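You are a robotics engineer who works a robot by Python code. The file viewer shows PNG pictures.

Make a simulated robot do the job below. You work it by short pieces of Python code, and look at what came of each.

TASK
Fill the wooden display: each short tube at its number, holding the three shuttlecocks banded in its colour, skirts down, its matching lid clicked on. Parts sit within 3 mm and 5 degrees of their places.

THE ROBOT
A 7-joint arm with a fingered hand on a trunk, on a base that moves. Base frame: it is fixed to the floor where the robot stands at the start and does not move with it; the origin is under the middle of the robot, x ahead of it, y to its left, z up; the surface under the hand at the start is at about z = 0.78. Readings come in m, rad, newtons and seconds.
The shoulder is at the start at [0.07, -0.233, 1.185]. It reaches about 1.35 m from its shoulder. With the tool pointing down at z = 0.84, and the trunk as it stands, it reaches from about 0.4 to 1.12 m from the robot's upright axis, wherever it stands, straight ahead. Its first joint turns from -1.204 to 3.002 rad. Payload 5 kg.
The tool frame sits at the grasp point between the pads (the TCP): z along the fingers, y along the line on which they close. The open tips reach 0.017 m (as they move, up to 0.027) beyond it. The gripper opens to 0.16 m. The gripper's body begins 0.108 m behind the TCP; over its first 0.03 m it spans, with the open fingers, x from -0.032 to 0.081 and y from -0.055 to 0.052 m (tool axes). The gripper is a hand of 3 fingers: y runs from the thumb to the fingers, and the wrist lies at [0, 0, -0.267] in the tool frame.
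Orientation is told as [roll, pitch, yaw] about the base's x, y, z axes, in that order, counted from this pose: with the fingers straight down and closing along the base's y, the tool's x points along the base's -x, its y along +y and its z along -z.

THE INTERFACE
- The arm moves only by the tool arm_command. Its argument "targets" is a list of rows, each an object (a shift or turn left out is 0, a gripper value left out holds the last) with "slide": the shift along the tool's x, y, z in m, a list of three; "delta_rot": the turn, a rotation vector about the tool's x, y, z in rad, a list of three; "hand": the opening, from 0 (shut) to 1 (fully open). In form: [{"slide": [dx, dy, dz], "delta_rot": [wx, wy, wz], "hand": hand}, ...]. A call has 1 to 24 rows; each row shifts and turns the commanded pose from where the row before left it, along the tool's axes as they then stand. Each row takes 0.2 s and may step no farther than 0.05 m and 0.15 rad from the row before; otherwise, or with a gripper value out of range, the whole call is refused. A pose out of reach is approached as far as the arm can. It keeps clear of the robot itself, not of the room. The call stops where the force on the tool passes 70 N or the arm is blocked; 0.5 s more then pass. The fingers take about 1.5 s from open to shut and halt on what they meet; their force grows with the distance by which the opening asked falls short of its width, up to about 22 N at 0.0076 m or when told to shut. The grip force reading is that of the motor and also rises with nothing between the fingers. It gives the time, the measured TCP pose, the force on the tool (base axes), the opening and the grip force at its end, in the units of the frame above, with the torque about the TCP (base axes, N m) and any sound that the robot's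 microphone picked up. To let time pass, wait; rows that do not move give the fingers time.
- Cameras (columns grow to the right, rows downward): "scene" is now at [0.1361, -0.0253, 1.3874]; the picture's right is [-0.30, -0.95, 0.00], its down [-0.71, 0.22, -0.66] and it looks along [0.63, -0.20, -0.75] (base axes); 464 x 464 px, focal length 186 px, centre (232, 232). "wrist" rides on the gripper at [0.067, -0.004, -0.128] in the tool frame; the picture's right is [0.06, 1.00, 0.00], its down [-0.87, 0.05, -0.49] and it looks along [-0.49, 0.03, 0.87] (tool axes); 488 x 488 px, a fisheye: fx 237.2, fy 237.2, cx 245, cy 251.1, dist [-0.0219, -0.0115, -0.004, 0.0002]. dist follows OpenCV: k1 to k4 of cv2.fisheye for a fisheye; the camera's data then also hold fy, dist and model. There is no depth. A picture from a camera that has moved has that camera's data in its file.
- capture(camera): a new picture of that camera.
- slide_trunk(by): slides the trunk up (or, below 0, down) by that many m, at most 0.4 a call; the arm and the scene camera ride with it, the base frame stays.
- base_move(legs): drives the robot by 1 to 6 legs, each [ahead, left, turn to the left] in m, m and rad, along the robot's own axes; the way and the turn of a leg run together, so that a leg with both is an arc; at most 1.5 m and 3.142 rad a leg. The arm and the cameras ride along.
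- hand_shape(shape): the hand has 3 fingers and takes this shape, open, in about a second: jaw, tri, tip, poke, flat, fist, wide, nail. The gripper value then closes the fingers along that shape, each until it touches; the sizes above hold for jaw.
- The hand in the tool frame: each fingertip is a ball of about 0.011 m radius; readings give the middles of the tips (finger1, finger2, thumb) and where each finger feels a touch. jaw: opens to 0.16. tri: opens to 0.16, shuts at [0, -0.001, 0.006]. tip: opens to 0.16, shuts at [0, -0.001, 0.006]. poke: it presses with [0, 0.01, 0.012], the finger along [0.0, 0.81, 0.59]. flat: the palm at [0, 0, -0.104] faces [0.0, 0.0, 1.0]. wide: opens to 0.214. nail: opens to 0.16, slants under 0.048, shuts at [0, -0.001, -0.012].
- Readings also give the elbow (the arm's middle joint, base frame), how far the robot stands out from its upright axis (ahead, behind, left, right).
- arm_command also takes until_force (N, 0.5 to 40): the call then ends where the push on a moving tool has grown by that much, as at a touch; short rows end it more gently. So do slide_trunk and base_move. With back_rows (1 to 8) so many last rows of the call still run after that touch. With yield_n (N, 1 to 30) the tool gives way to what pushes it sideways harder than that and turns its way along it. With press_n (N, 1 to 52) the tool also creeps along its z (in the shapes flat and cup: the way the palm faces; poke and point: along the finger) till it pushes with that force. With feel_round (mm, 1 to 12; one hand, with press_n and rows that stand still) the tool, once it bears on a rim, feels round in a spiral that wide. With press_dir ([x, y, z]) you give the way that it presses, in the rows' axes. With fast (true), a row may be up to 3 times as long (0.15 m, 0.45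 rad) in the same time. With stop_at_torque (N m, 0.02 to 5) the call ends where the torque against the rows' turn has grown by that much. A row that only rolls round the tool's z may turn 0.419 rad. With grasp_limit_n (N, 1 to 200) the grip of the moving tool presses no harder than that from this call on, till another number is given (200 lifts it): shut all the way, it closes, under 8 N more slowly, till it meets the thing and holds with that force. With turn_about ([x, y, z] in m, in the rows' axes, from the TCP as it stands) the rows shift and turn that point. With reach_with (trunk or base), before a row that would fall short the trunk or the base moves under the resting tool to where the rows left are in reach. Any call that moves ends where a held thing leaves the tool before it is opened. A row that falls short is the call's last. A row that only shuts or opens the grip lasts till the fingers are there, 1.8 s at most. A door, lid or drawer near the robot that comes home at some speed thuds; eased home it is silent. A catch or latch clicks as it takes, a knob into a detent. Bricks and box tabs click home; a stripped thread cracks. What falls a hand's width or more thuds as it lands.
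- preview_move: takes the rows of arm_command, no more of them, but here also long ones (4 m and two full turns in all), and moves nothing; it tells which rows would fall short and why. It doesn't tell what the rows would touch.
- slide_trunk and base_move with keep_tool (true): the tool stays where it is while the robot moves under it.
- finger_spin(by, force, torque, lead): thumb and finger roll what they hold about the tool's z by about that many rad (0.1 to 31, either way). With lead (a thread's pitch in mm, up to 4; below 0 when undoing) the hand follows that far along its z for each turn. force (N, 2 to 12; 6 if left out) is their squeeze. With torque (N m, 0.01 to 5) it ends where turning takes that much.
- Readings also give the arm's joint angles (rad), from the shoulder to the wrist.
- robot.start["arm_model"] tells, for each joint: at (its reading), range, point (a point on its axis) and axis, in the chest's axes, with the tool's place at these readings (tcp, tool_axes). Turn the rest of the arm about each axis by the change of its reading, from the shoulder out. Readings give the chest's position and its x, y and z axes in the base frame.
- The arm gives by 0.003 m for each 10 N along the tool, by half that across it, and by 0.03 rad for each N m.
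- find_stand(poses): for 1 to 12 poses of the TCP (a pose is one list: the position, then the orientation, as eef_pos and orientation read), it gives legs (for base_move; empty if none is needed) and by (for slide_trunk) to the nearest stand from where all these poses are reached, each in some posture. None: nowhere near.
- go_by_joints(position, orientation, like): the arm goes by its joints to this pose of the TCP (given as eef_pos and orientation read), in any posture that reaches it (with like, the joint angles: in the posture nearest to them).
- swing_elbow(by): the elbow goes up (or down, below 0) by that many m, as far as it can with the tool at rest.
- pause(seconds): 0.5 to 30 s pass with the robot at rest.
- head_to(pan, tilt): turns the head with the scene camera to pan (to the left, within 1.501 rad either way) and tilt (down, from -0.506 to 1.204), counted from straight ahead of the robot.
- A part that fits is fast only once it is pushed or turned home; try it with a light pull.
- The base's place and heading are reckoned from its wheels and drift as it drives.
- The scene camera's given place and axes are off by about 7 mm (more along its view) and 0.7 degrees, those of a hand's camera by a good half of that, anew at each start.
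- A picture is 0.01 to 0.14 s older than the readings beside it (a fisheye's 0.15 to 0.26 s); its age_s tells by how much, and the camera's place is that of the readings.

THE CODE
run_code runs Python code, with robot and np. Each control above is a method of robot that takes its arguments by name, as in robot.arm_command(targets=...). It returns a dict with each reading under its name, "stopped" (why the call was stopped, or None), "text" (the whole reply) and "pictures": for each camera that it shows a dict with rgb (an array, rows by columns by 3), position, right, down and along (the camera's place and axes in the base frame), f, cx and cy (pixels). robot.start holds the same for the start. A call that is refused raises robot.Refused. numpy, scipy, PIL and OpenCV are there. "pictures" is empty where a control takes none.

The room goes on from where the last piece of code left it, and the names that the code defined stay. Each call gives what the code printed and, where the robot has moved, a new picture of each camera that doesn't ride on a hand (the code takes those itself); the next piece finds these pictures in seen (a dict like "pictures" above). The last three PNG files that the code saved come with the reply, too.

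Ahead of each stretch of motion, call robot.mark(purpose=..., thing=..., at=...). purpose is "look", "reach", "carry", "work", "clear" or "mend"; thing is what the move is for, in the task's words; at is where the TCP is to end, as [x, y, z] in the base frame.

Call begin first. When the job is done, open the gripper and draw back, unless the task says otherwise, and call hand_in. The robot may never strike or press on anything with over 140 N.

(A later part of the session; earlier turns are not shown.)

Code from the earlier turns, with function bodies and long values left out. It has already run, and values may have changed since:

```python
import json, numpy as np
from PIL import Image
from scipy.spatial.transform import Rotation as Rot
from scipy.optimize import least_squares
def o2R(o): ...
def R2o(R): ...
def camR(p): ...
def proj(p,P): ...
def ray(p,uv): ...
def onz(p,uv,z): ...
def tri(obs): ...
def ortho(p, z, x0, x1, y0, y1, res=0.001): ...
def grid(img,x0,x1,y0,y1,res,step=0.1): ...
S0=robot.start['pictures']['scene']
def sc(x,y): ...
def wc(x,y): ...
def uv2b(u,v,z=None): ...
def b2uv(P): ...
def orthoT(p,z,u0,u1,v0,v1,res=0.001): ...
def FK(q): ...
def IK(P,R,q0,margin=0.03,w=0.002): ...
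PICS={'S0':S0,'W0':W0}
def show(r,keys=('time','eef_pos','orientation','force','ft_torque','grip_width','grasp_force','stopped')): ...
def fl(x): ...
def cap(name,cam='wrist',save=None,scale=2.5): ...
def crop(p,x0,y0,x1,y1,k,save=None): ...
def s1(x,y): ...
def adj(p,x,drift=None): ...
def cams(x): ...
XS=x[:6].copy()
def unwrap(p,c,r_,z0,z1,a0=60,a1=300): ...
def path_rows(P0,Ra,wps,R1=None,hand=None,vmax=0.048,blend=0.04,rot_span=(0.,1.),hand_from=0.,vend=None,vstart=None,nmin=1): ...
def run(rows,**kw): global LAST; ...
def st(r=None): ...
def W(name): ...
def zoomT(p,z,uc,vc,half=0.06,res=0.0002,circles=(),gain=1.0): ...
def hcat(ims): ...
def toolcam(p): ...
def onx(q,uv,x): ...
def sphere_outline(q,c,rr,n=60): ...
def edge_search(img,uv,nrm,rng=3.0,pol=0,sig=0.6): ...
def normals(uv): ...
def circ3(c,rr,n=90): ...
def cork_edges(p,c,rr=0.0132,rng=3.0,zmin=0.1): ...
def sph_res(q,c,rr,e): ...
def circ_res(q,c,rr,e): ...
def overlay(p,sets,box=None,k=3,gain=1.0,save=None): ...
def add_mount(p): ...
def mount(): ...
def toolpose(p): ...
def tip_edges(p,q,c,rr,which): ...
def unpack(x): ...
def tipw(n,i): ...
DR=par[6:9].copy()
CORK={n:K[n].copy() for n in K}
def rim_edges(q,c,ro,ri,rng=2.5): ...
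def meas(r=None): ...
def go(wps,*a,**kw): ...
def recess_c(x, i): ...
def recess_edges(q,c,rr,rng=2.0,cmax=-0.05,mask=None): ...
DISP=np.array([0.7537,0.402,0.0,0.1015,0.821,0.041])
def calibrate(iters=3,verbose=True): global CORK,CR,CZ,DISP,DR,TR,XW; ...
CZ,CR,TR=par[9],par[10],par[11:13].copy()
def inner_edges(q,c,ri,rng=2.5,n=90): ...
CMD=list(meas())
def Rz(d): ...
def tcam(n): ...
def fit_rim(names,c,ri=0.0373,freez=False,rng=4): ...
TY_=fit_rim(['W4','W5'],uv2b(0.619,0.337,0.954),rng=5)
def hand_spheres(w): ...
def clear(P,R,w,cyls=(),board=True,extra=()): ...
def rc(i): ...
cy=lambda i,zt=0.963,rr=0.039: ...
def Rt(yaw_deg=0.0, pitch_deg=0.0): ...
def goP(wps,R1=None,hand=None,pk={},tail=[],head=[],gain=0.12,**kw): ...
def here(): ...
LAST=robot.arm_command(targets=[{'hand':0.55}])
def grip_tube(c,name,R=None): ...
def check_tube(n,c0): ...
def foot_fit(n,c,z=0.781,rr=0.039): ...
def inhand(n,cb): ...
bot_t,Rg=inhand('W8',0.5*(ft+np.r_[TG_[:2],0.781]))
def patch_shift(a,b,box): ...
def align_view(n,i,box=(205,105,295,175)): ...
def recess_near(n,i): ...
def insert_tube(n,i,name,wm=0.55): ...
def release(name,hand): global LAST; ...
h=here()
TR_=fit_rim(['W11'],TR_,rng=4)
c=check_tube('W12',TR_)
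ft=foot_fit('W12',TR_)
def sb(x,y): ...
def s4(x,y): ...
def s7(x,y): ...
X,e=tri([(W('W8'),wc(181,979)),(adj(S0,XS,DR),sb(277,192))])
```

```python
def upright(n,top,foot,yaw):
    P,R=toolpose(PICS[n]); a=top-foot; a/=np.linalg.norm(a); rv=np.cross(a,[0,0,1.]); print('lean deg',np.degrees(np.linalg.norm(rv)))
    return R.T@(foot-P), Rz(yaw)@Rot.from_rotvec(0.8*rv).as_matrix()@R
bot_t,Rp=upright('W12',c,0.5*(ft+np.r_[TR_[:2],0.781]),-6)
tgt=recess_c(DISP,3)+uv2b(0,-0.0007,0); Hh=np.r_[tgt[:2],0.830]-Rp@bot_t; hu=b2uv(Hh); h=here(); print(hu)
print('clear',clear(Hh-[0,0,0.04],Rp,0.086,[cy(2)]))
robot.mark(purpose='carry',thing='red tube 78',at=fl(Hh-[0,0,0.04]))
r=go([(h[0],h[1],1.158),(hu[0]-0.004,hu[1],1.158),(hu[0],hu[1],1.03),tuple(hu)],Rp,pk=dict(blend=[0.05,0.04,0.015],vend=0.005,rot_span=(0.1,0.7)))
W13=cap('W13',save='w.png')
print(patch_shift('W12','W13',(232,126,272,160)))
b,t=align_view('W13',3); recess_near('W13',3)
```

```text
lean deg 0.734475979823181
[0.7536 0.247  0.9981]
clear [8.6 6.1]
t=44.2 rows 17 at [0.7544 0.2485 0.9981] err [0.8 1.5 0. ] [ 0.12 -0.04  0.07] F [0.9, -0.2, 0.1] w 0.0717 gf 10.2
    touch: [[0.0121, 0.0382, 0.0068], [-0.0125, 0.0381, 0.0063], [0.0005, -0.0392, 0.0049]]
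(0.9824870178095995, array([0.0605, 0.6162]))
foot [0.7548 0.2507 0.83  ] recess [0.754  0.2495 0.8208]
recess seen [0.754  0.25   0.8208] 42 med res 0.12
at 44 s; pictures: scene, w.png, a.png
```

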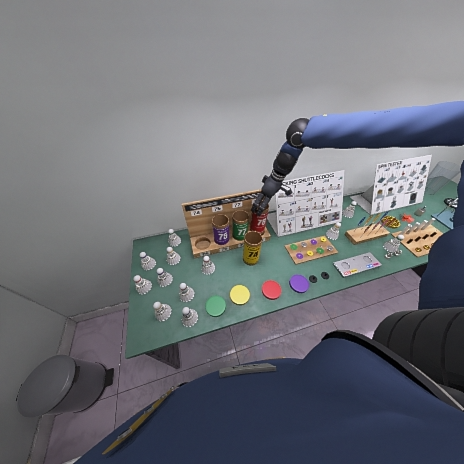

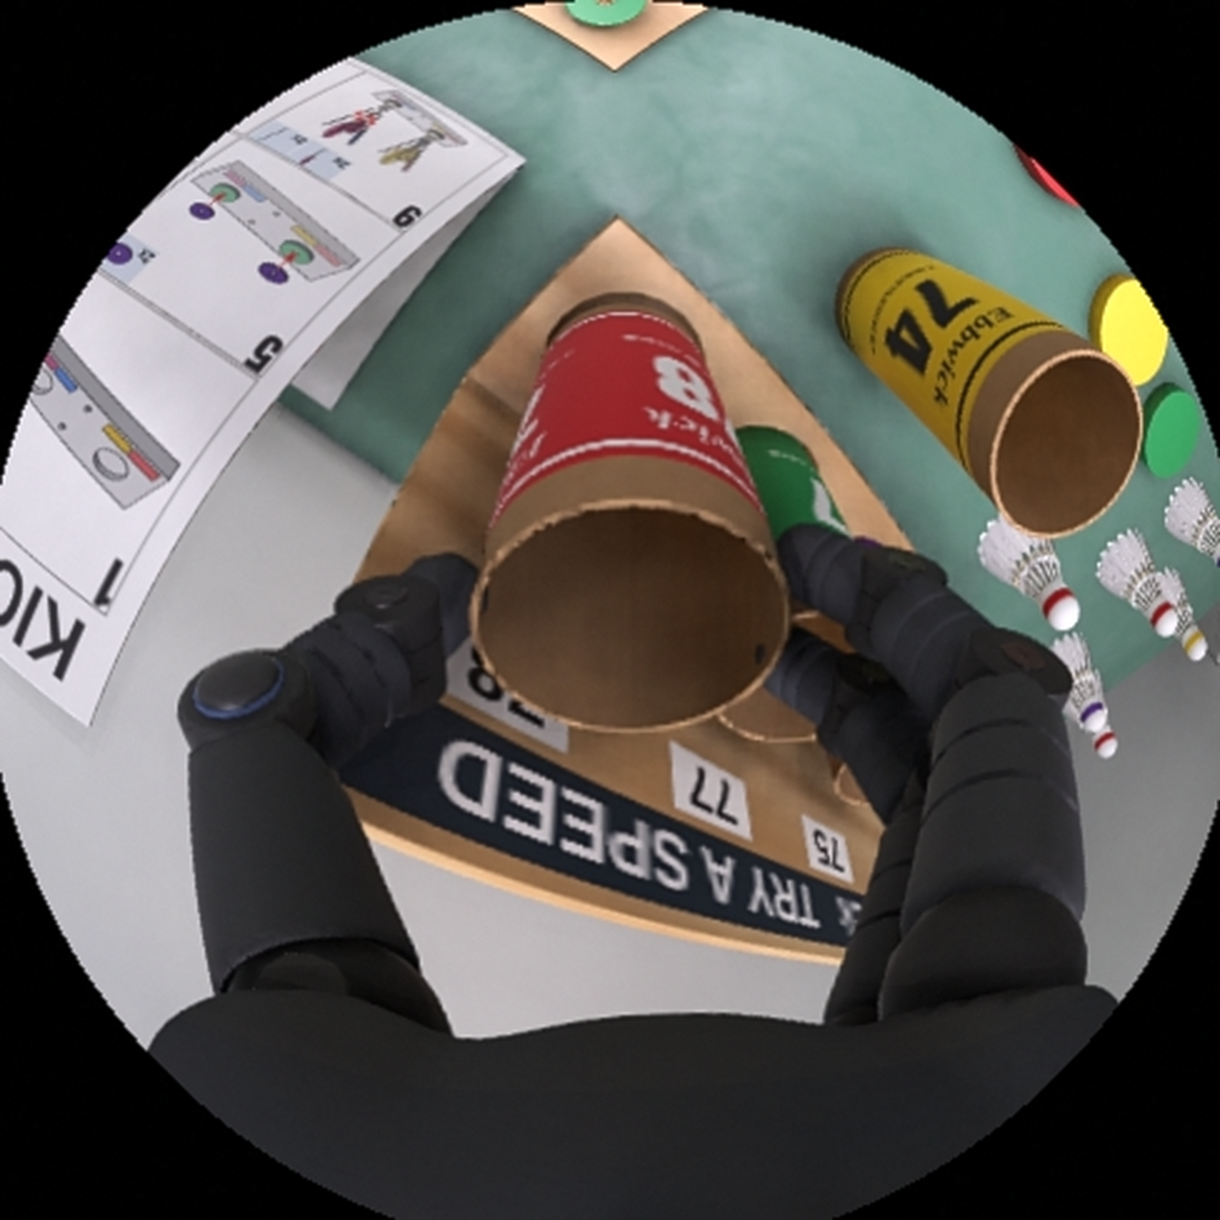

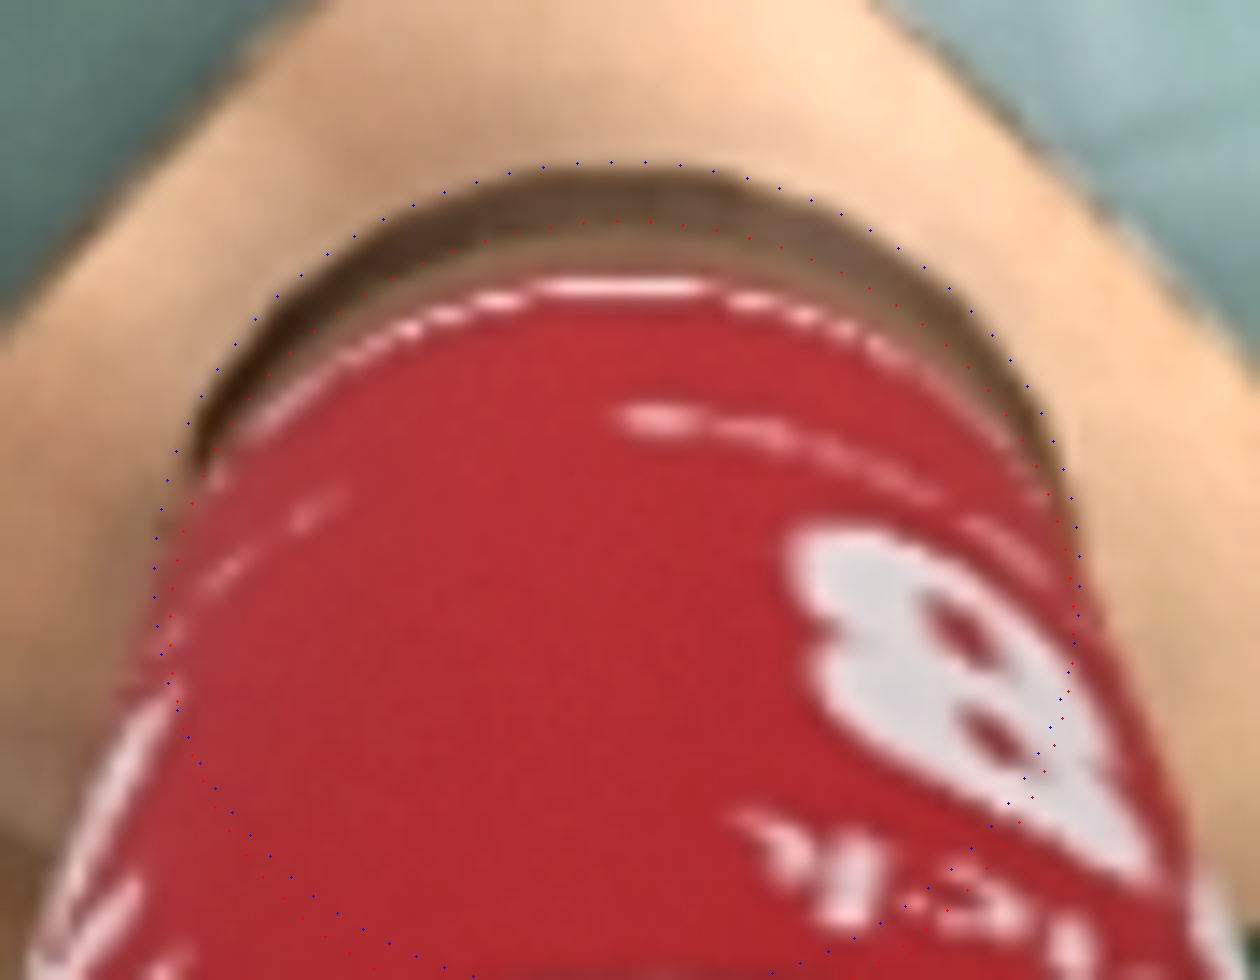

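```python
bot_t=bot_t+np.array([-0.0007,0,0])
zf=insert_tube('W13',3,'red tube 78')
W14=cap('W14')
if zf<0.7915:
    release('red tube 78',0.53)
    robot.mark(purpose='reach',thing='yellow tube 74',at=fl(uv2b(0.615,0.338,0.947)))
    h=here()
    r=go([(h[0],h[1],1.02),(0.62,0.335,1.025),(0.615,0.338,1.0)],Rt(22,10),hand=0.6,pk=dict(blend=[0.03,0.05],rot_span=(0.3,0.95),hand_from=0.35))
    W15=cap('W15',save='w.png')
    TY_=fit_rim(['W15'],TY_,rng=4); foot_fit('W15',TY_)
```

```text
recess seen [0.754  0.25   0.8208] 42 med res 0.12
shift mm [-0.9464 -0.3999  0.    ]
t=47.2 rows 11 at [0.7535 0.2461 0.9591] err [ 0.8 -0.7  5.1] [ 0.12  0.02 -0.04] F [0.5, -0.6, 1.8] w 0.0716 gf 9.4
    touch: [[0.0124, 0.0366, 0.007], [-0.0132, 0.0389, 0.0062], [0.0006, -0.04, 0.0057]] | stopped in row 11: the force on the tool changed by as much as was asked; the commanded pose now lies on the row's line, as far along as the tool got
foot now [0.7542 0.2487 0.7911]
t=48.3 uvz [0.7519 0.2473 0.956 ] rpy [  0.91 -14.66  39.8 ] F [-0.9, 0.5, -0.2] w 0.0837 gf 0.0 stopped None
    mean force: [0.34, 0.15, 0.83] | joints allow a turn about the tool's z of: [2.967, -3.142]
t=50.4 rows 8 at [0.6122 0.3375 0.9993] err [-2.8 -0.5 -0.7] [-0.06 -0.04  0.15] F [-0.7, 0.6, 0.2] w 0.0943 gf 0.1
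rim ['W15'] [0.6135 0.3372 0.954 ] [88] med res 0.20
foot W15 [0.6137 0.3369 0.781 ] 38 med res 0.15
at 50 s; pictures: scene, w.png
```

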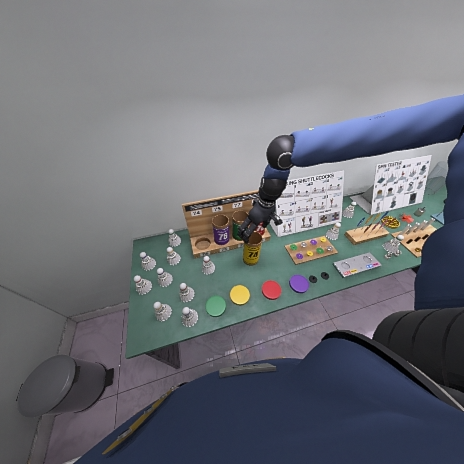

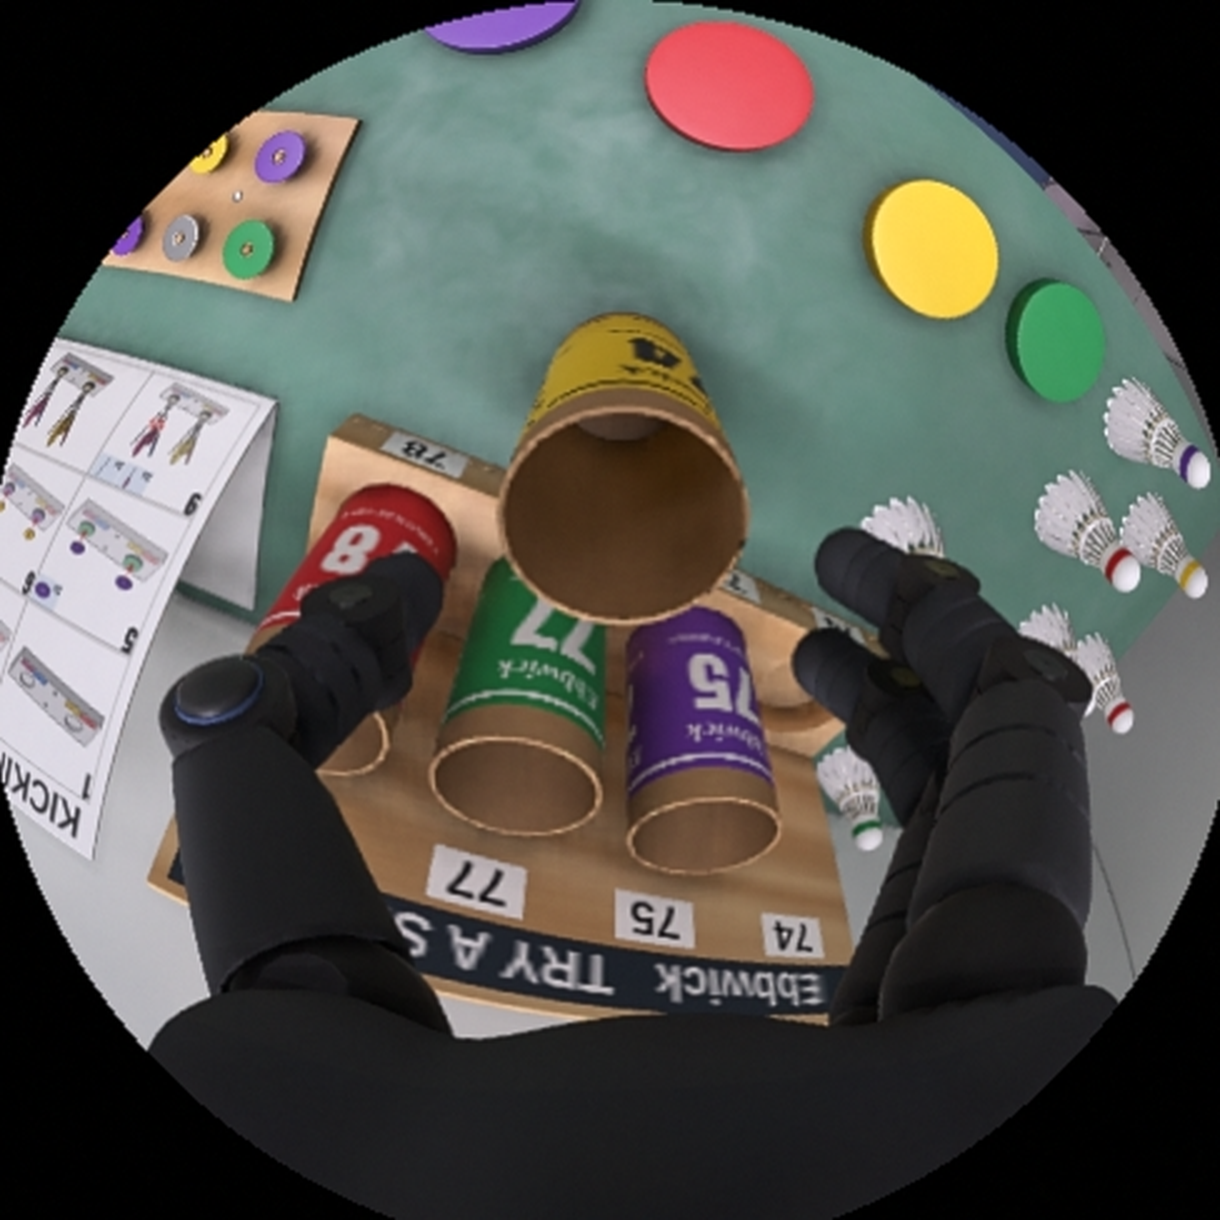

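```python
Pm,Rm=meas(); CMD[0]=CMD[0]+0.2*(Pm-CMD[0])
r=grip_tube(TY_,'yellow tube 74')
W16=cap('W16')
c=check_tube('W16',TY_); ft=foot_fit('W16',TY_)
assert r['grasp_force']>8 and 0.069<r['grip_width']<0.075
bot_t,Rp=upright('W16',c,0.5*(ft+np.r_[TY_[:2],0.781]),11)
tgt=recess_c(DISP,0); Hh=np.r_[tgt[:2],0.830]-Rp@bot_t; hu=b2uv(Hh); h=here(); print(hu)
print('clear',clear(Hh-[0,0,0.04],Rp,0.086,[cy(1)]))
robot.mark(purpose='carry',thing='yellow tube 74',at=fl(Hh-[0,0,0.04]))
r=go([(h[0],h[1]+0.01,1.075),(0.665,0.557,1.08),(hu[0],hu[1],1.06),tuple(hu)],Rp,pk=dict(blend=[0.07,0.07,0.035],vend=0.005,rot_span=(0.1,0.7)))
W17=cap('W17',save='w.png')
sh=patch_shift('W16','W17',(232,132,272,165)); print(sh)
b,t=align_view('W17',0,(205,120,295,190)); recess_near('W17',0)
```

```text
t=53.7 rows 6 at [0.6127 0.3362 0.9468] err [-0.2 -0.1 -0.3] [0.12 0.01 0.03] F [-1.2, 0.1, -0.1] w 0.0717 gf 10.2
    touch: [[0.0119, 0.0384, 0.0075], [-0.0139, 0.0387, 0.0063], [-0.0012, -0.0379, 0.0053]]
rim ['W16'] [0.6144 0.3382 0.9551] [89] med res 0.28
foot W16 [0.6153 0.3375 0.781 ] 25 med res 0.06
lean deg 0.2662786347888043
[0.7548 0.5526 0.9958]
clear [6.1 8.3]
t=56.8 rows 14 at [0.7547 0.553  0.9953] err [-0.2  0.4 -0.5] [-0.07  0.02  0.05] F [-0.6, 0.9, -1.4] w 0.0716 gf 9.9
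    touch: [[0.0105, 0.0379, 0.0071], [-0.0147, 0.0393, 0.0064], [-0.0004, -0.0393, 0.0054]]
(0.8629640574683124, array([0.3242, 0.4009]))
foot [0.7561 0.5548 0.8295] recess [0.7563 0.5547 0.8208]
recess seen [0.7547 0.554  0.8208] 40 med res 0.12
at 57 s; pictures: scene, w.png, a.png
```

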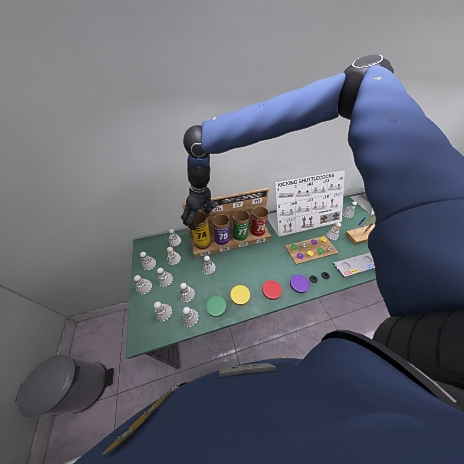

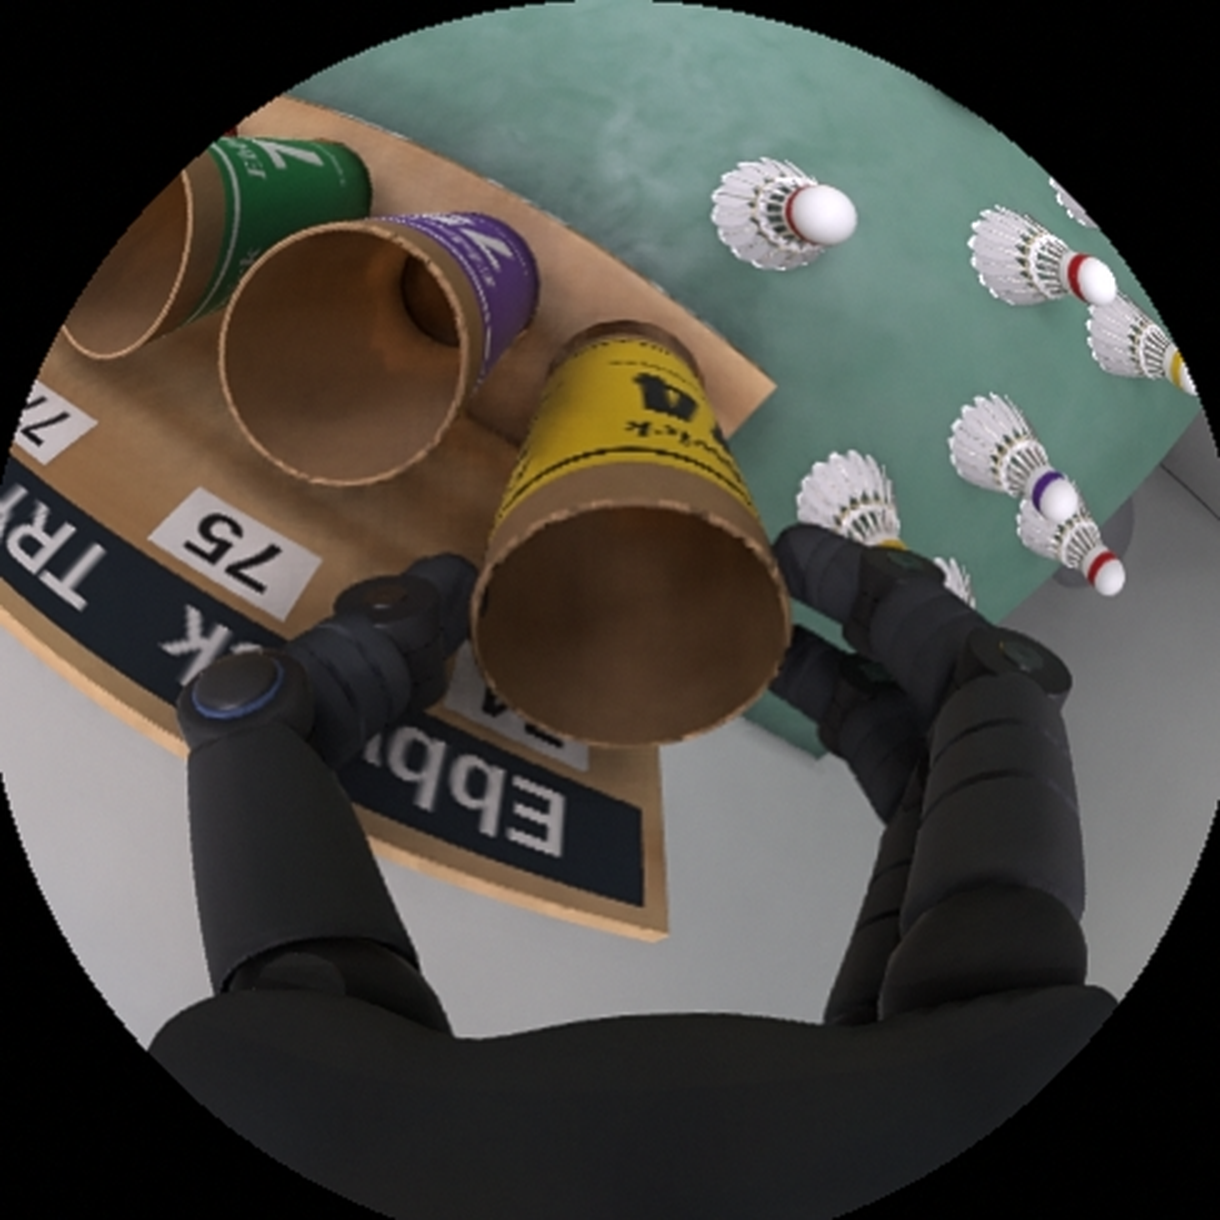

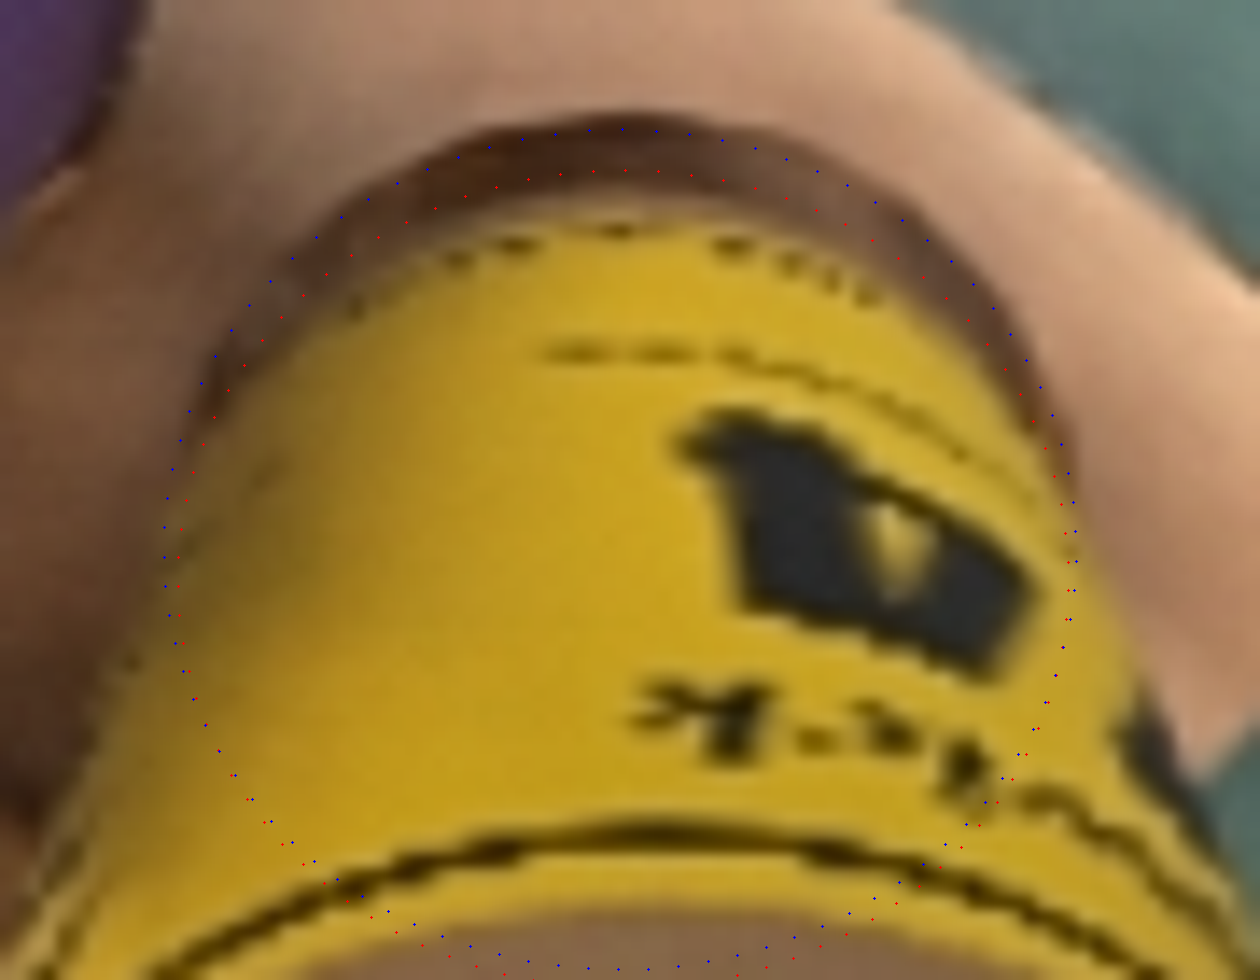

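```python
bot_t=bot_t+np.array([-0.0012,0.0002,0])
zf=insert_tube('W17',0,'yellow tube 74')
W18=cap('W18',save='w.png')
```

```text
recess seen [0.7547 0.554  0.8208] 40 med res 0.12
shift mm [-2.3362 -1.6161  0.    ]
t=58.3 rows 11 at [0.7527 0.5519 0.9854] err [ 0.2  0.8 33.9] [-0.08 -0.04  0.02] F [0.7, -0.6, 1.1] w 0.0716 gf 10.2
    touch: [[0.0117, 0.0372, 0.0072], [-0.0137, 0.0386, 0.0057], [-0.0002, -0.039, 0.0051]] | stopped in row 5: the force on the tool changed by as much as was asked; the commanded pose now lies on the row's line, as far along as the tool got
foot now [0.7552 0.5545 0.8199]
at 58 s; pictures: scene, w.png
```

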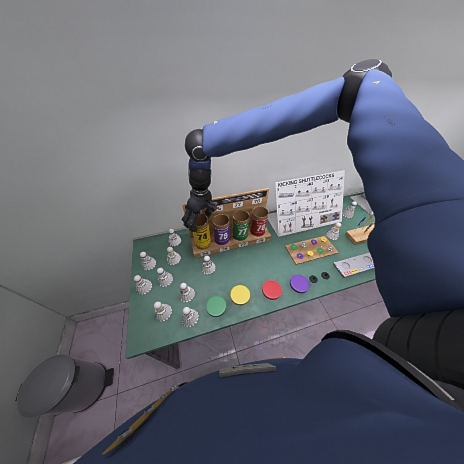

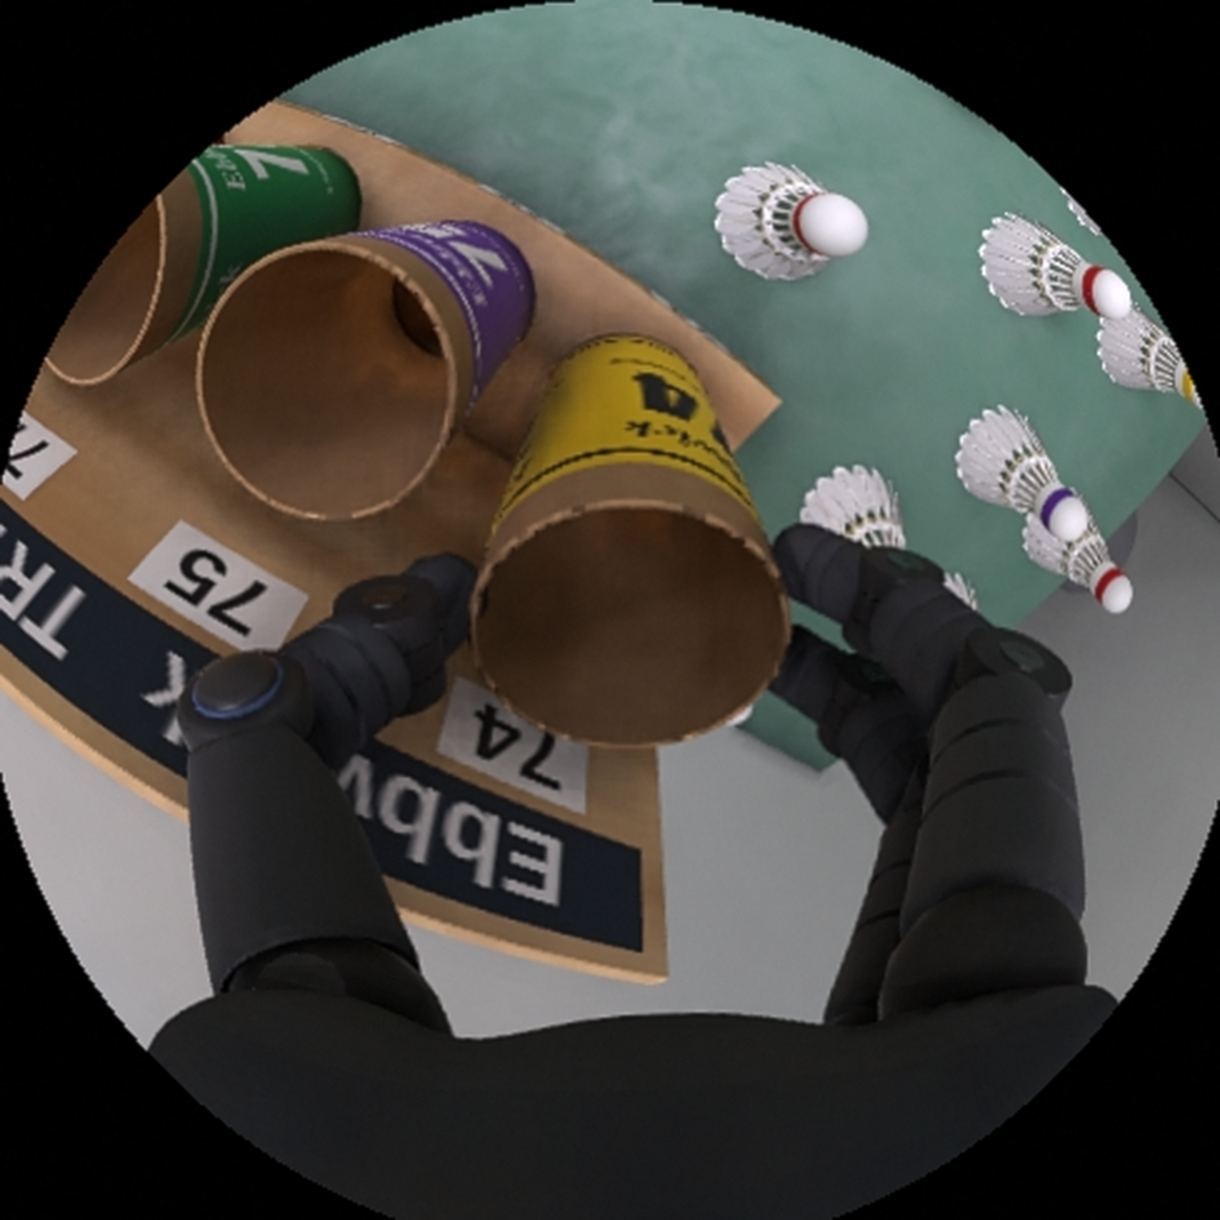

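```python
print(LAST['ft_torque'],LAST['force'])
print(patch_shift('W17','W18',(232,138,272,168)))
q=W('W18'); P,R=toolpose(W18); b=P+R@bot_t; t=recess_c(DISP,0)
box=(205,120,295,175)
Image.fromarray(np.vstack([np.array(overlay(W18,[],box,15,1.4)),np.array(overlay(W18,[(proj(q,circ3(b,0.039)),(255,0,0)),(proj(q,circ3(uv2b(0.7547,0.554,0.8208),DISP[5])),(0,0,255))],box,15,1.4))])).save('a.png')
print('corner',[b2uv(onz(W(n),wc(*uv),0.8208)) for n,uv in (('W17',(777,386)),('W18',(782,402)),('W4',(908,511)),('W2',(197,453)))])
fit_rim(['W17'],np.r_[recess_c(DISP,1)[:2],0.963]);fit_rim(['W18'],np.r_[recess_c(DISP,1)[:2],0.963]);fit_rim(['W15'],np.r_[recess_c(DISP,1)[:2],0.963]);
```

```text
[0.01, 0.0, 0.02] [0.7, -0.6, 1.1]
(0.9882149863860217, array([ 0.0261, -0.3105]))
corner [array([0.7007, 0.6106, 0.8208]), array([0.7028, 0.6134, 0.8208]), array([0.7036, 0.6123, 0.8208]), array([0.7026, 0.6117, 0.8208])]
rim ['W17'] [0.7523 0.4532 0.963 ] [90] med res 0.51
rim ['W18'] [0.7552 0.4536 0.963 ] [88] med res 0.59
rim ['W15'] [0.7526 0.452  0.963 ] [90] med res 0.20
at 58 s; pictures: a.png
```

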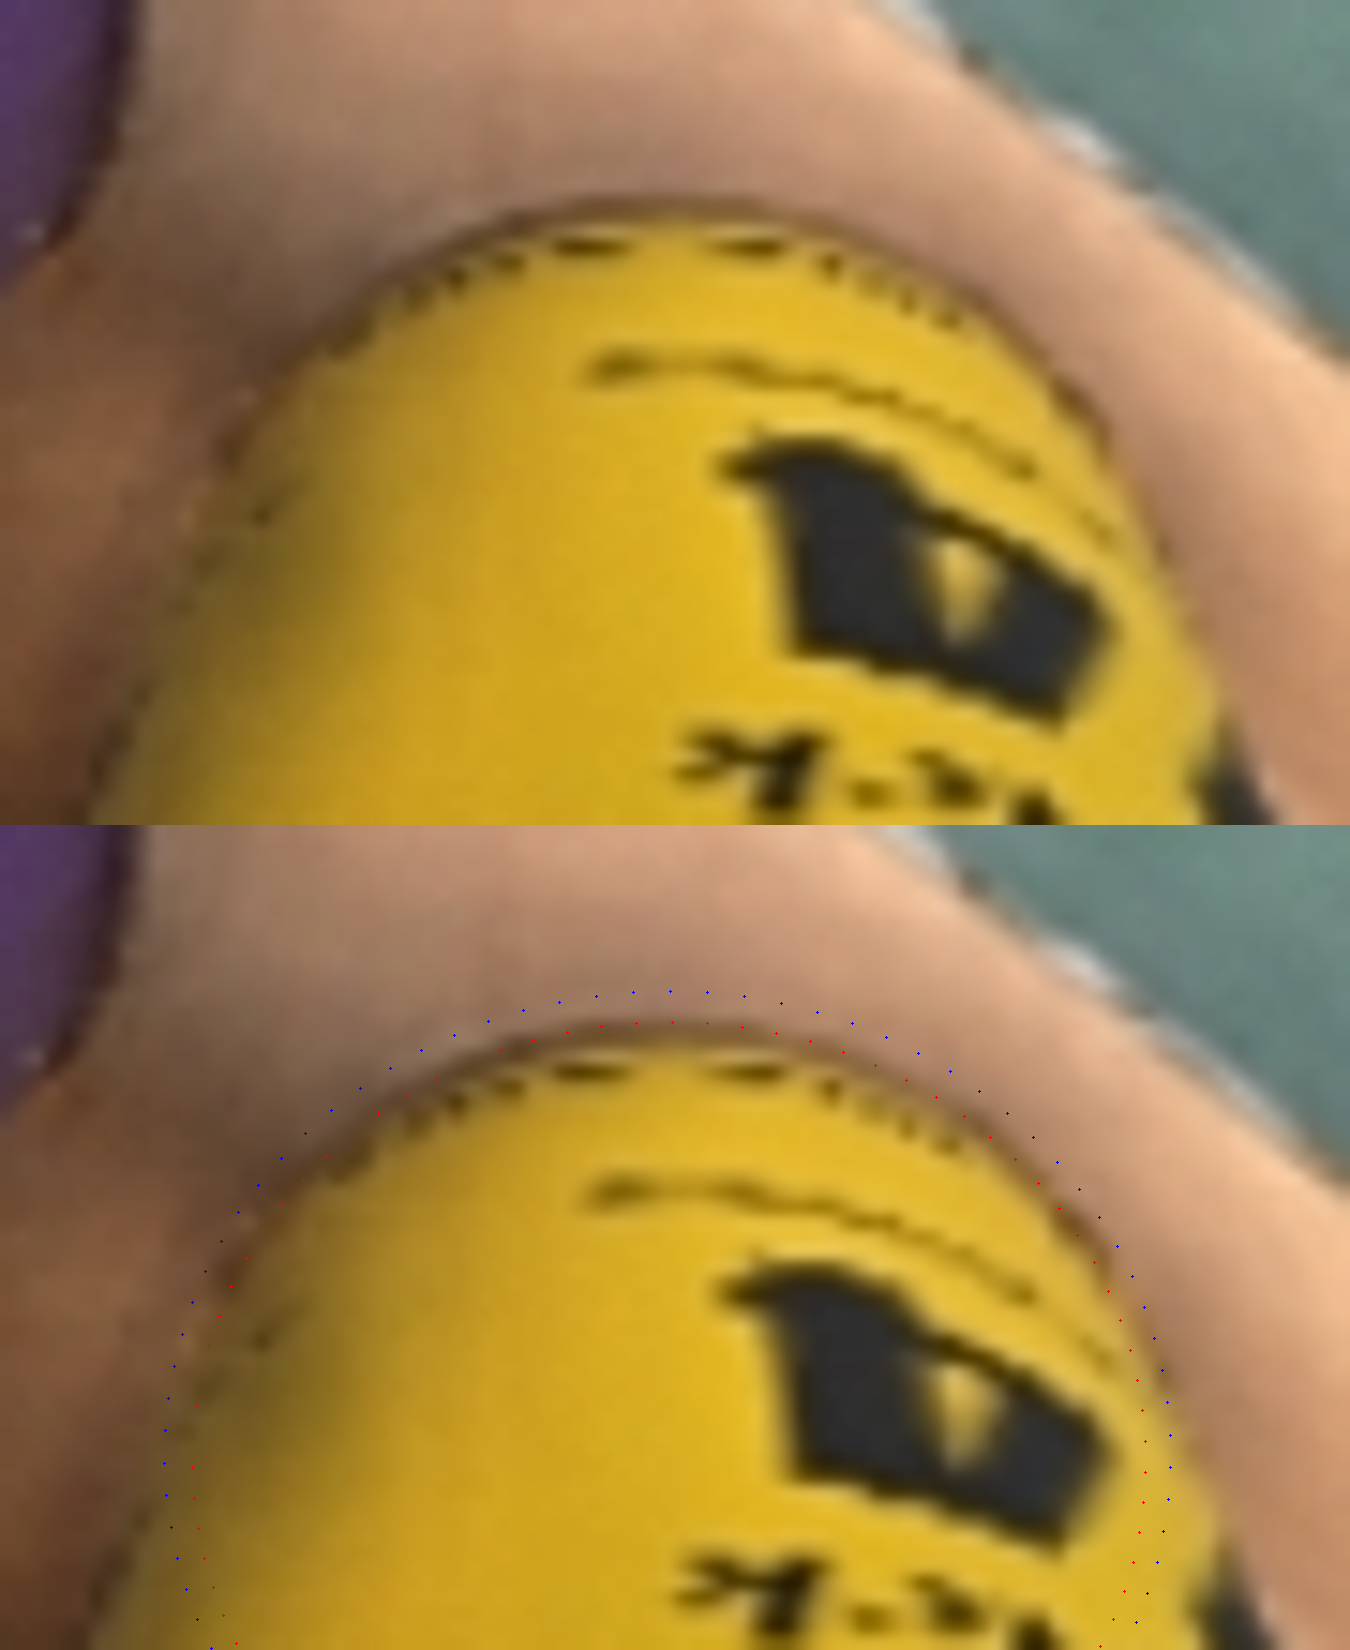

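```python
W18b=cap('W18b'); print('age',W18b['age_s'],W18b['position']-W18['position'],patch_shift('W18','W18b',(290,60,350,120)))
P,R=toolpose(W18b); ex=R[:,0].copy(); ex[2]=0; ex/=np.linalg.norm(ex); ey=R[:,1].copy(); ey[2]=0
Pc=CMD[0]-0.0021*ex+0.0004*ey; print(b2uv(CMD[0]),b2uv(Pc))
r=goP([Pc+[0,0,0.0012],np.r_[Pc[:2],0.9515]],CMD[1],pk=dict(vmax=0.005,vstart=0.0015,vend=0.003,blend=0.0003),until_force=4)
P,R=meas(); print('foot now',b2uv(P+R@bot_t))
W19=cap('W19',save='w.png')
```

```text
age 0.161 [0. 0. 0.] (0.9997287015449431, array([0.0234, 0.0019]))
[0.7525 0.5511 0.9854] [0.754  0.5525 0.9854]
t=61.0 rows 10 at [0.7555 0.5528 0.9568] err [1.5 0.3 5.3] [-0.11  0.05  0.06] F [0.6, 0.0, 0.7] w 0.0716 gf 9.7
    touch: [[0.0114, 0.0377, 0.008], [-0.0147, 0.0395, 0.0054], [-0.0011, -0.0388, 0.0054]] | stopped in row 10: the force on the tool changed by as much as was asked; the commanded pose now lies on the row's line, as far along as the tool got
foot now [0.7578 0.5553 0.7912]
at 61 s; pictures: scene, w.png
```

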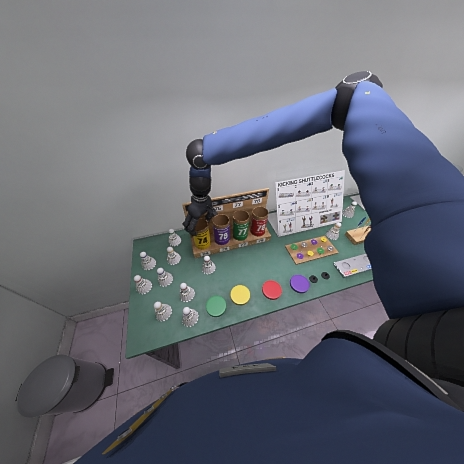

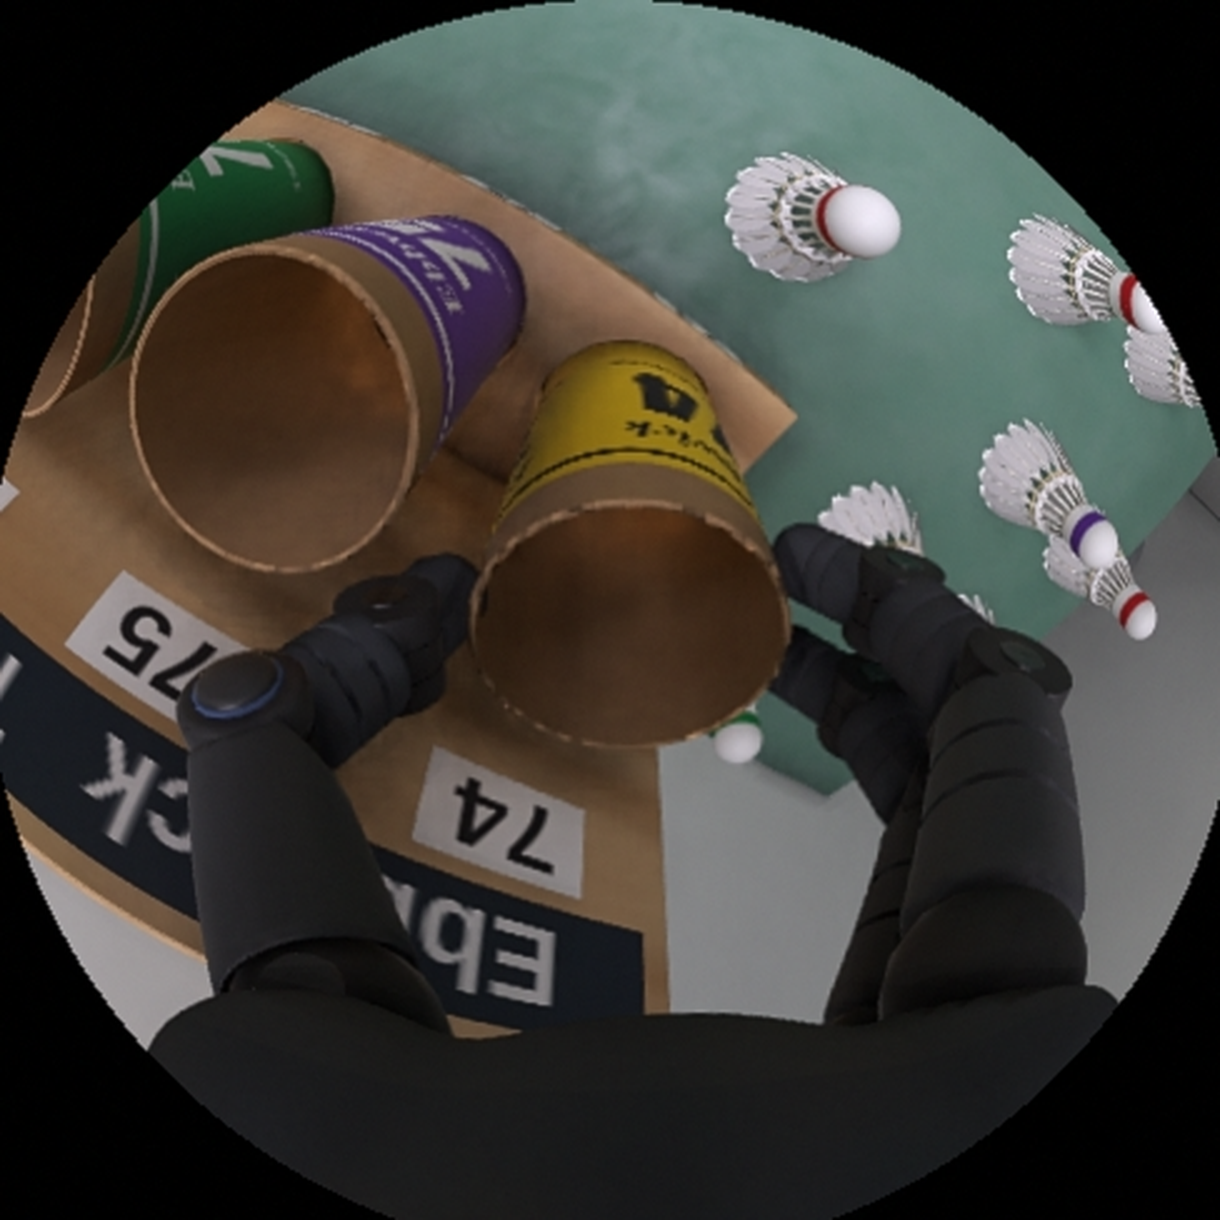

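```python
TUBE=lambda i,zt=0.963,rr=0.039:(rc(i)[0],rc(i)[1],zt,rr)
LEFT=set(CORK)
def obst(excl=()):
    return [TUBE(i) for i in range(4)]+[(*b2uv(CORK[n])[:2],0.88,0.016) for n in sorted(LEFT) if n not in excl]
WALL=[((0.926,-2,0),(1.2,2,2.5))]
def cork_pose(n,R):
    return np.r_[CORK[n][:2],0.8612]-R@np.array([0,0.0025,0.0057])
Z2=[{'slide':[0,0,0]}]*2
Rk=Rt(0,0); G=cork_pose('Y2',Rk); g=b2uv(G)
print(clear(G,Rk,0.048,obst(['Y2']),True,WALL))
release('yellow tube 74',0.53)
robot.mark(purpose='reach',thing='yellow-banded shuttlecock',at=fl(G))
h=here()
r=go([(h[0],h[1],1.015),(g[0],g[1]-0.01,1.02),(g[0],g[1],0.92),tuple(g)],Rk,hand=0.3,pk=dict(blend=[0.03,0.06,0.02],rot_span=(0.15,0.7),hand_from=0.3,vend=0.006),tail=Z2[:1])
W20=cap('W20',save='w.png')
def fit_cork(n,c0,rng=5,wz=0.001):
    q=W(n); xx=np.array(c0,float)
    for it in range(4):
        uv=sphere_outline(q,xx,CR,72); d=ray(q,uv); T=q['position']+d*((xx-q['position'])@d.T)[:,None]; up=(T[:,2]-xx[2])/CR
        e,m=edge_search(q['rgb'].astype(float),uv,normals(uv),rng if it<2 else 1.5,pol=-1); e=e[(up>0.0)&(m>8)]
        s_=least_squares(lambda x:np.r_[sph_res(q,x,CR,e)/0.3*np.sqrt(6/len(e)),(x[2]-c0[2])/wz],xx,loss='soft_l1',f_scale=0.5); xx=s_.x
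    print('cork',n,b2uv(xx),len(e),'med res %.2f'%np.median(np.abs(sph_res(q,xx,CR,e)))); return xx,e
c,e=fit_cork('W20',CORK['Y2']); print('model',b2uv(CORK['Y2']))
P,R=toolpose(W20); print('in tool',R.T@(c-P))
overlay(W20,[(e,(255,0,0)),(sphere_outline(W('W20'),c,CR),(0,255,255))],(170,130,330,300),6,1.3,'a.png')
```

```text
[ 41.3 140.9 241.9 343.3  84.3 231.   63.   42.7 144.  106.5 112.1 188.7  65.1 142. ]
t=62.2 uvz [0.7551 0.5526 0.9564] rpy [  0.22 -10.01  33.07] F [-0.7, 0.1, -0.7] w 0.0841 gf 0.1 stopped None
    mean force: [0.19, 0.11, 0.55] | joints allow a turn about the tool's z of: [2.269, -3.84]
t=65.0 rows 12 at [0.7283 0.714  0.8655] err [-0.6  0.9 -1.4] [ 0.23 -0.    0.17] F [0.0, 0.3, 0.7] w 0.0487 gf 0.1
cork W20 [0.7274 0.7161 0.8665] 39 med res 0.11
model [0.729  0.7155 0.8664]
in tool [ 0.0009  0.0021 -0.001 ]
at 65 s; pictures: scene, w.png, a.png
```

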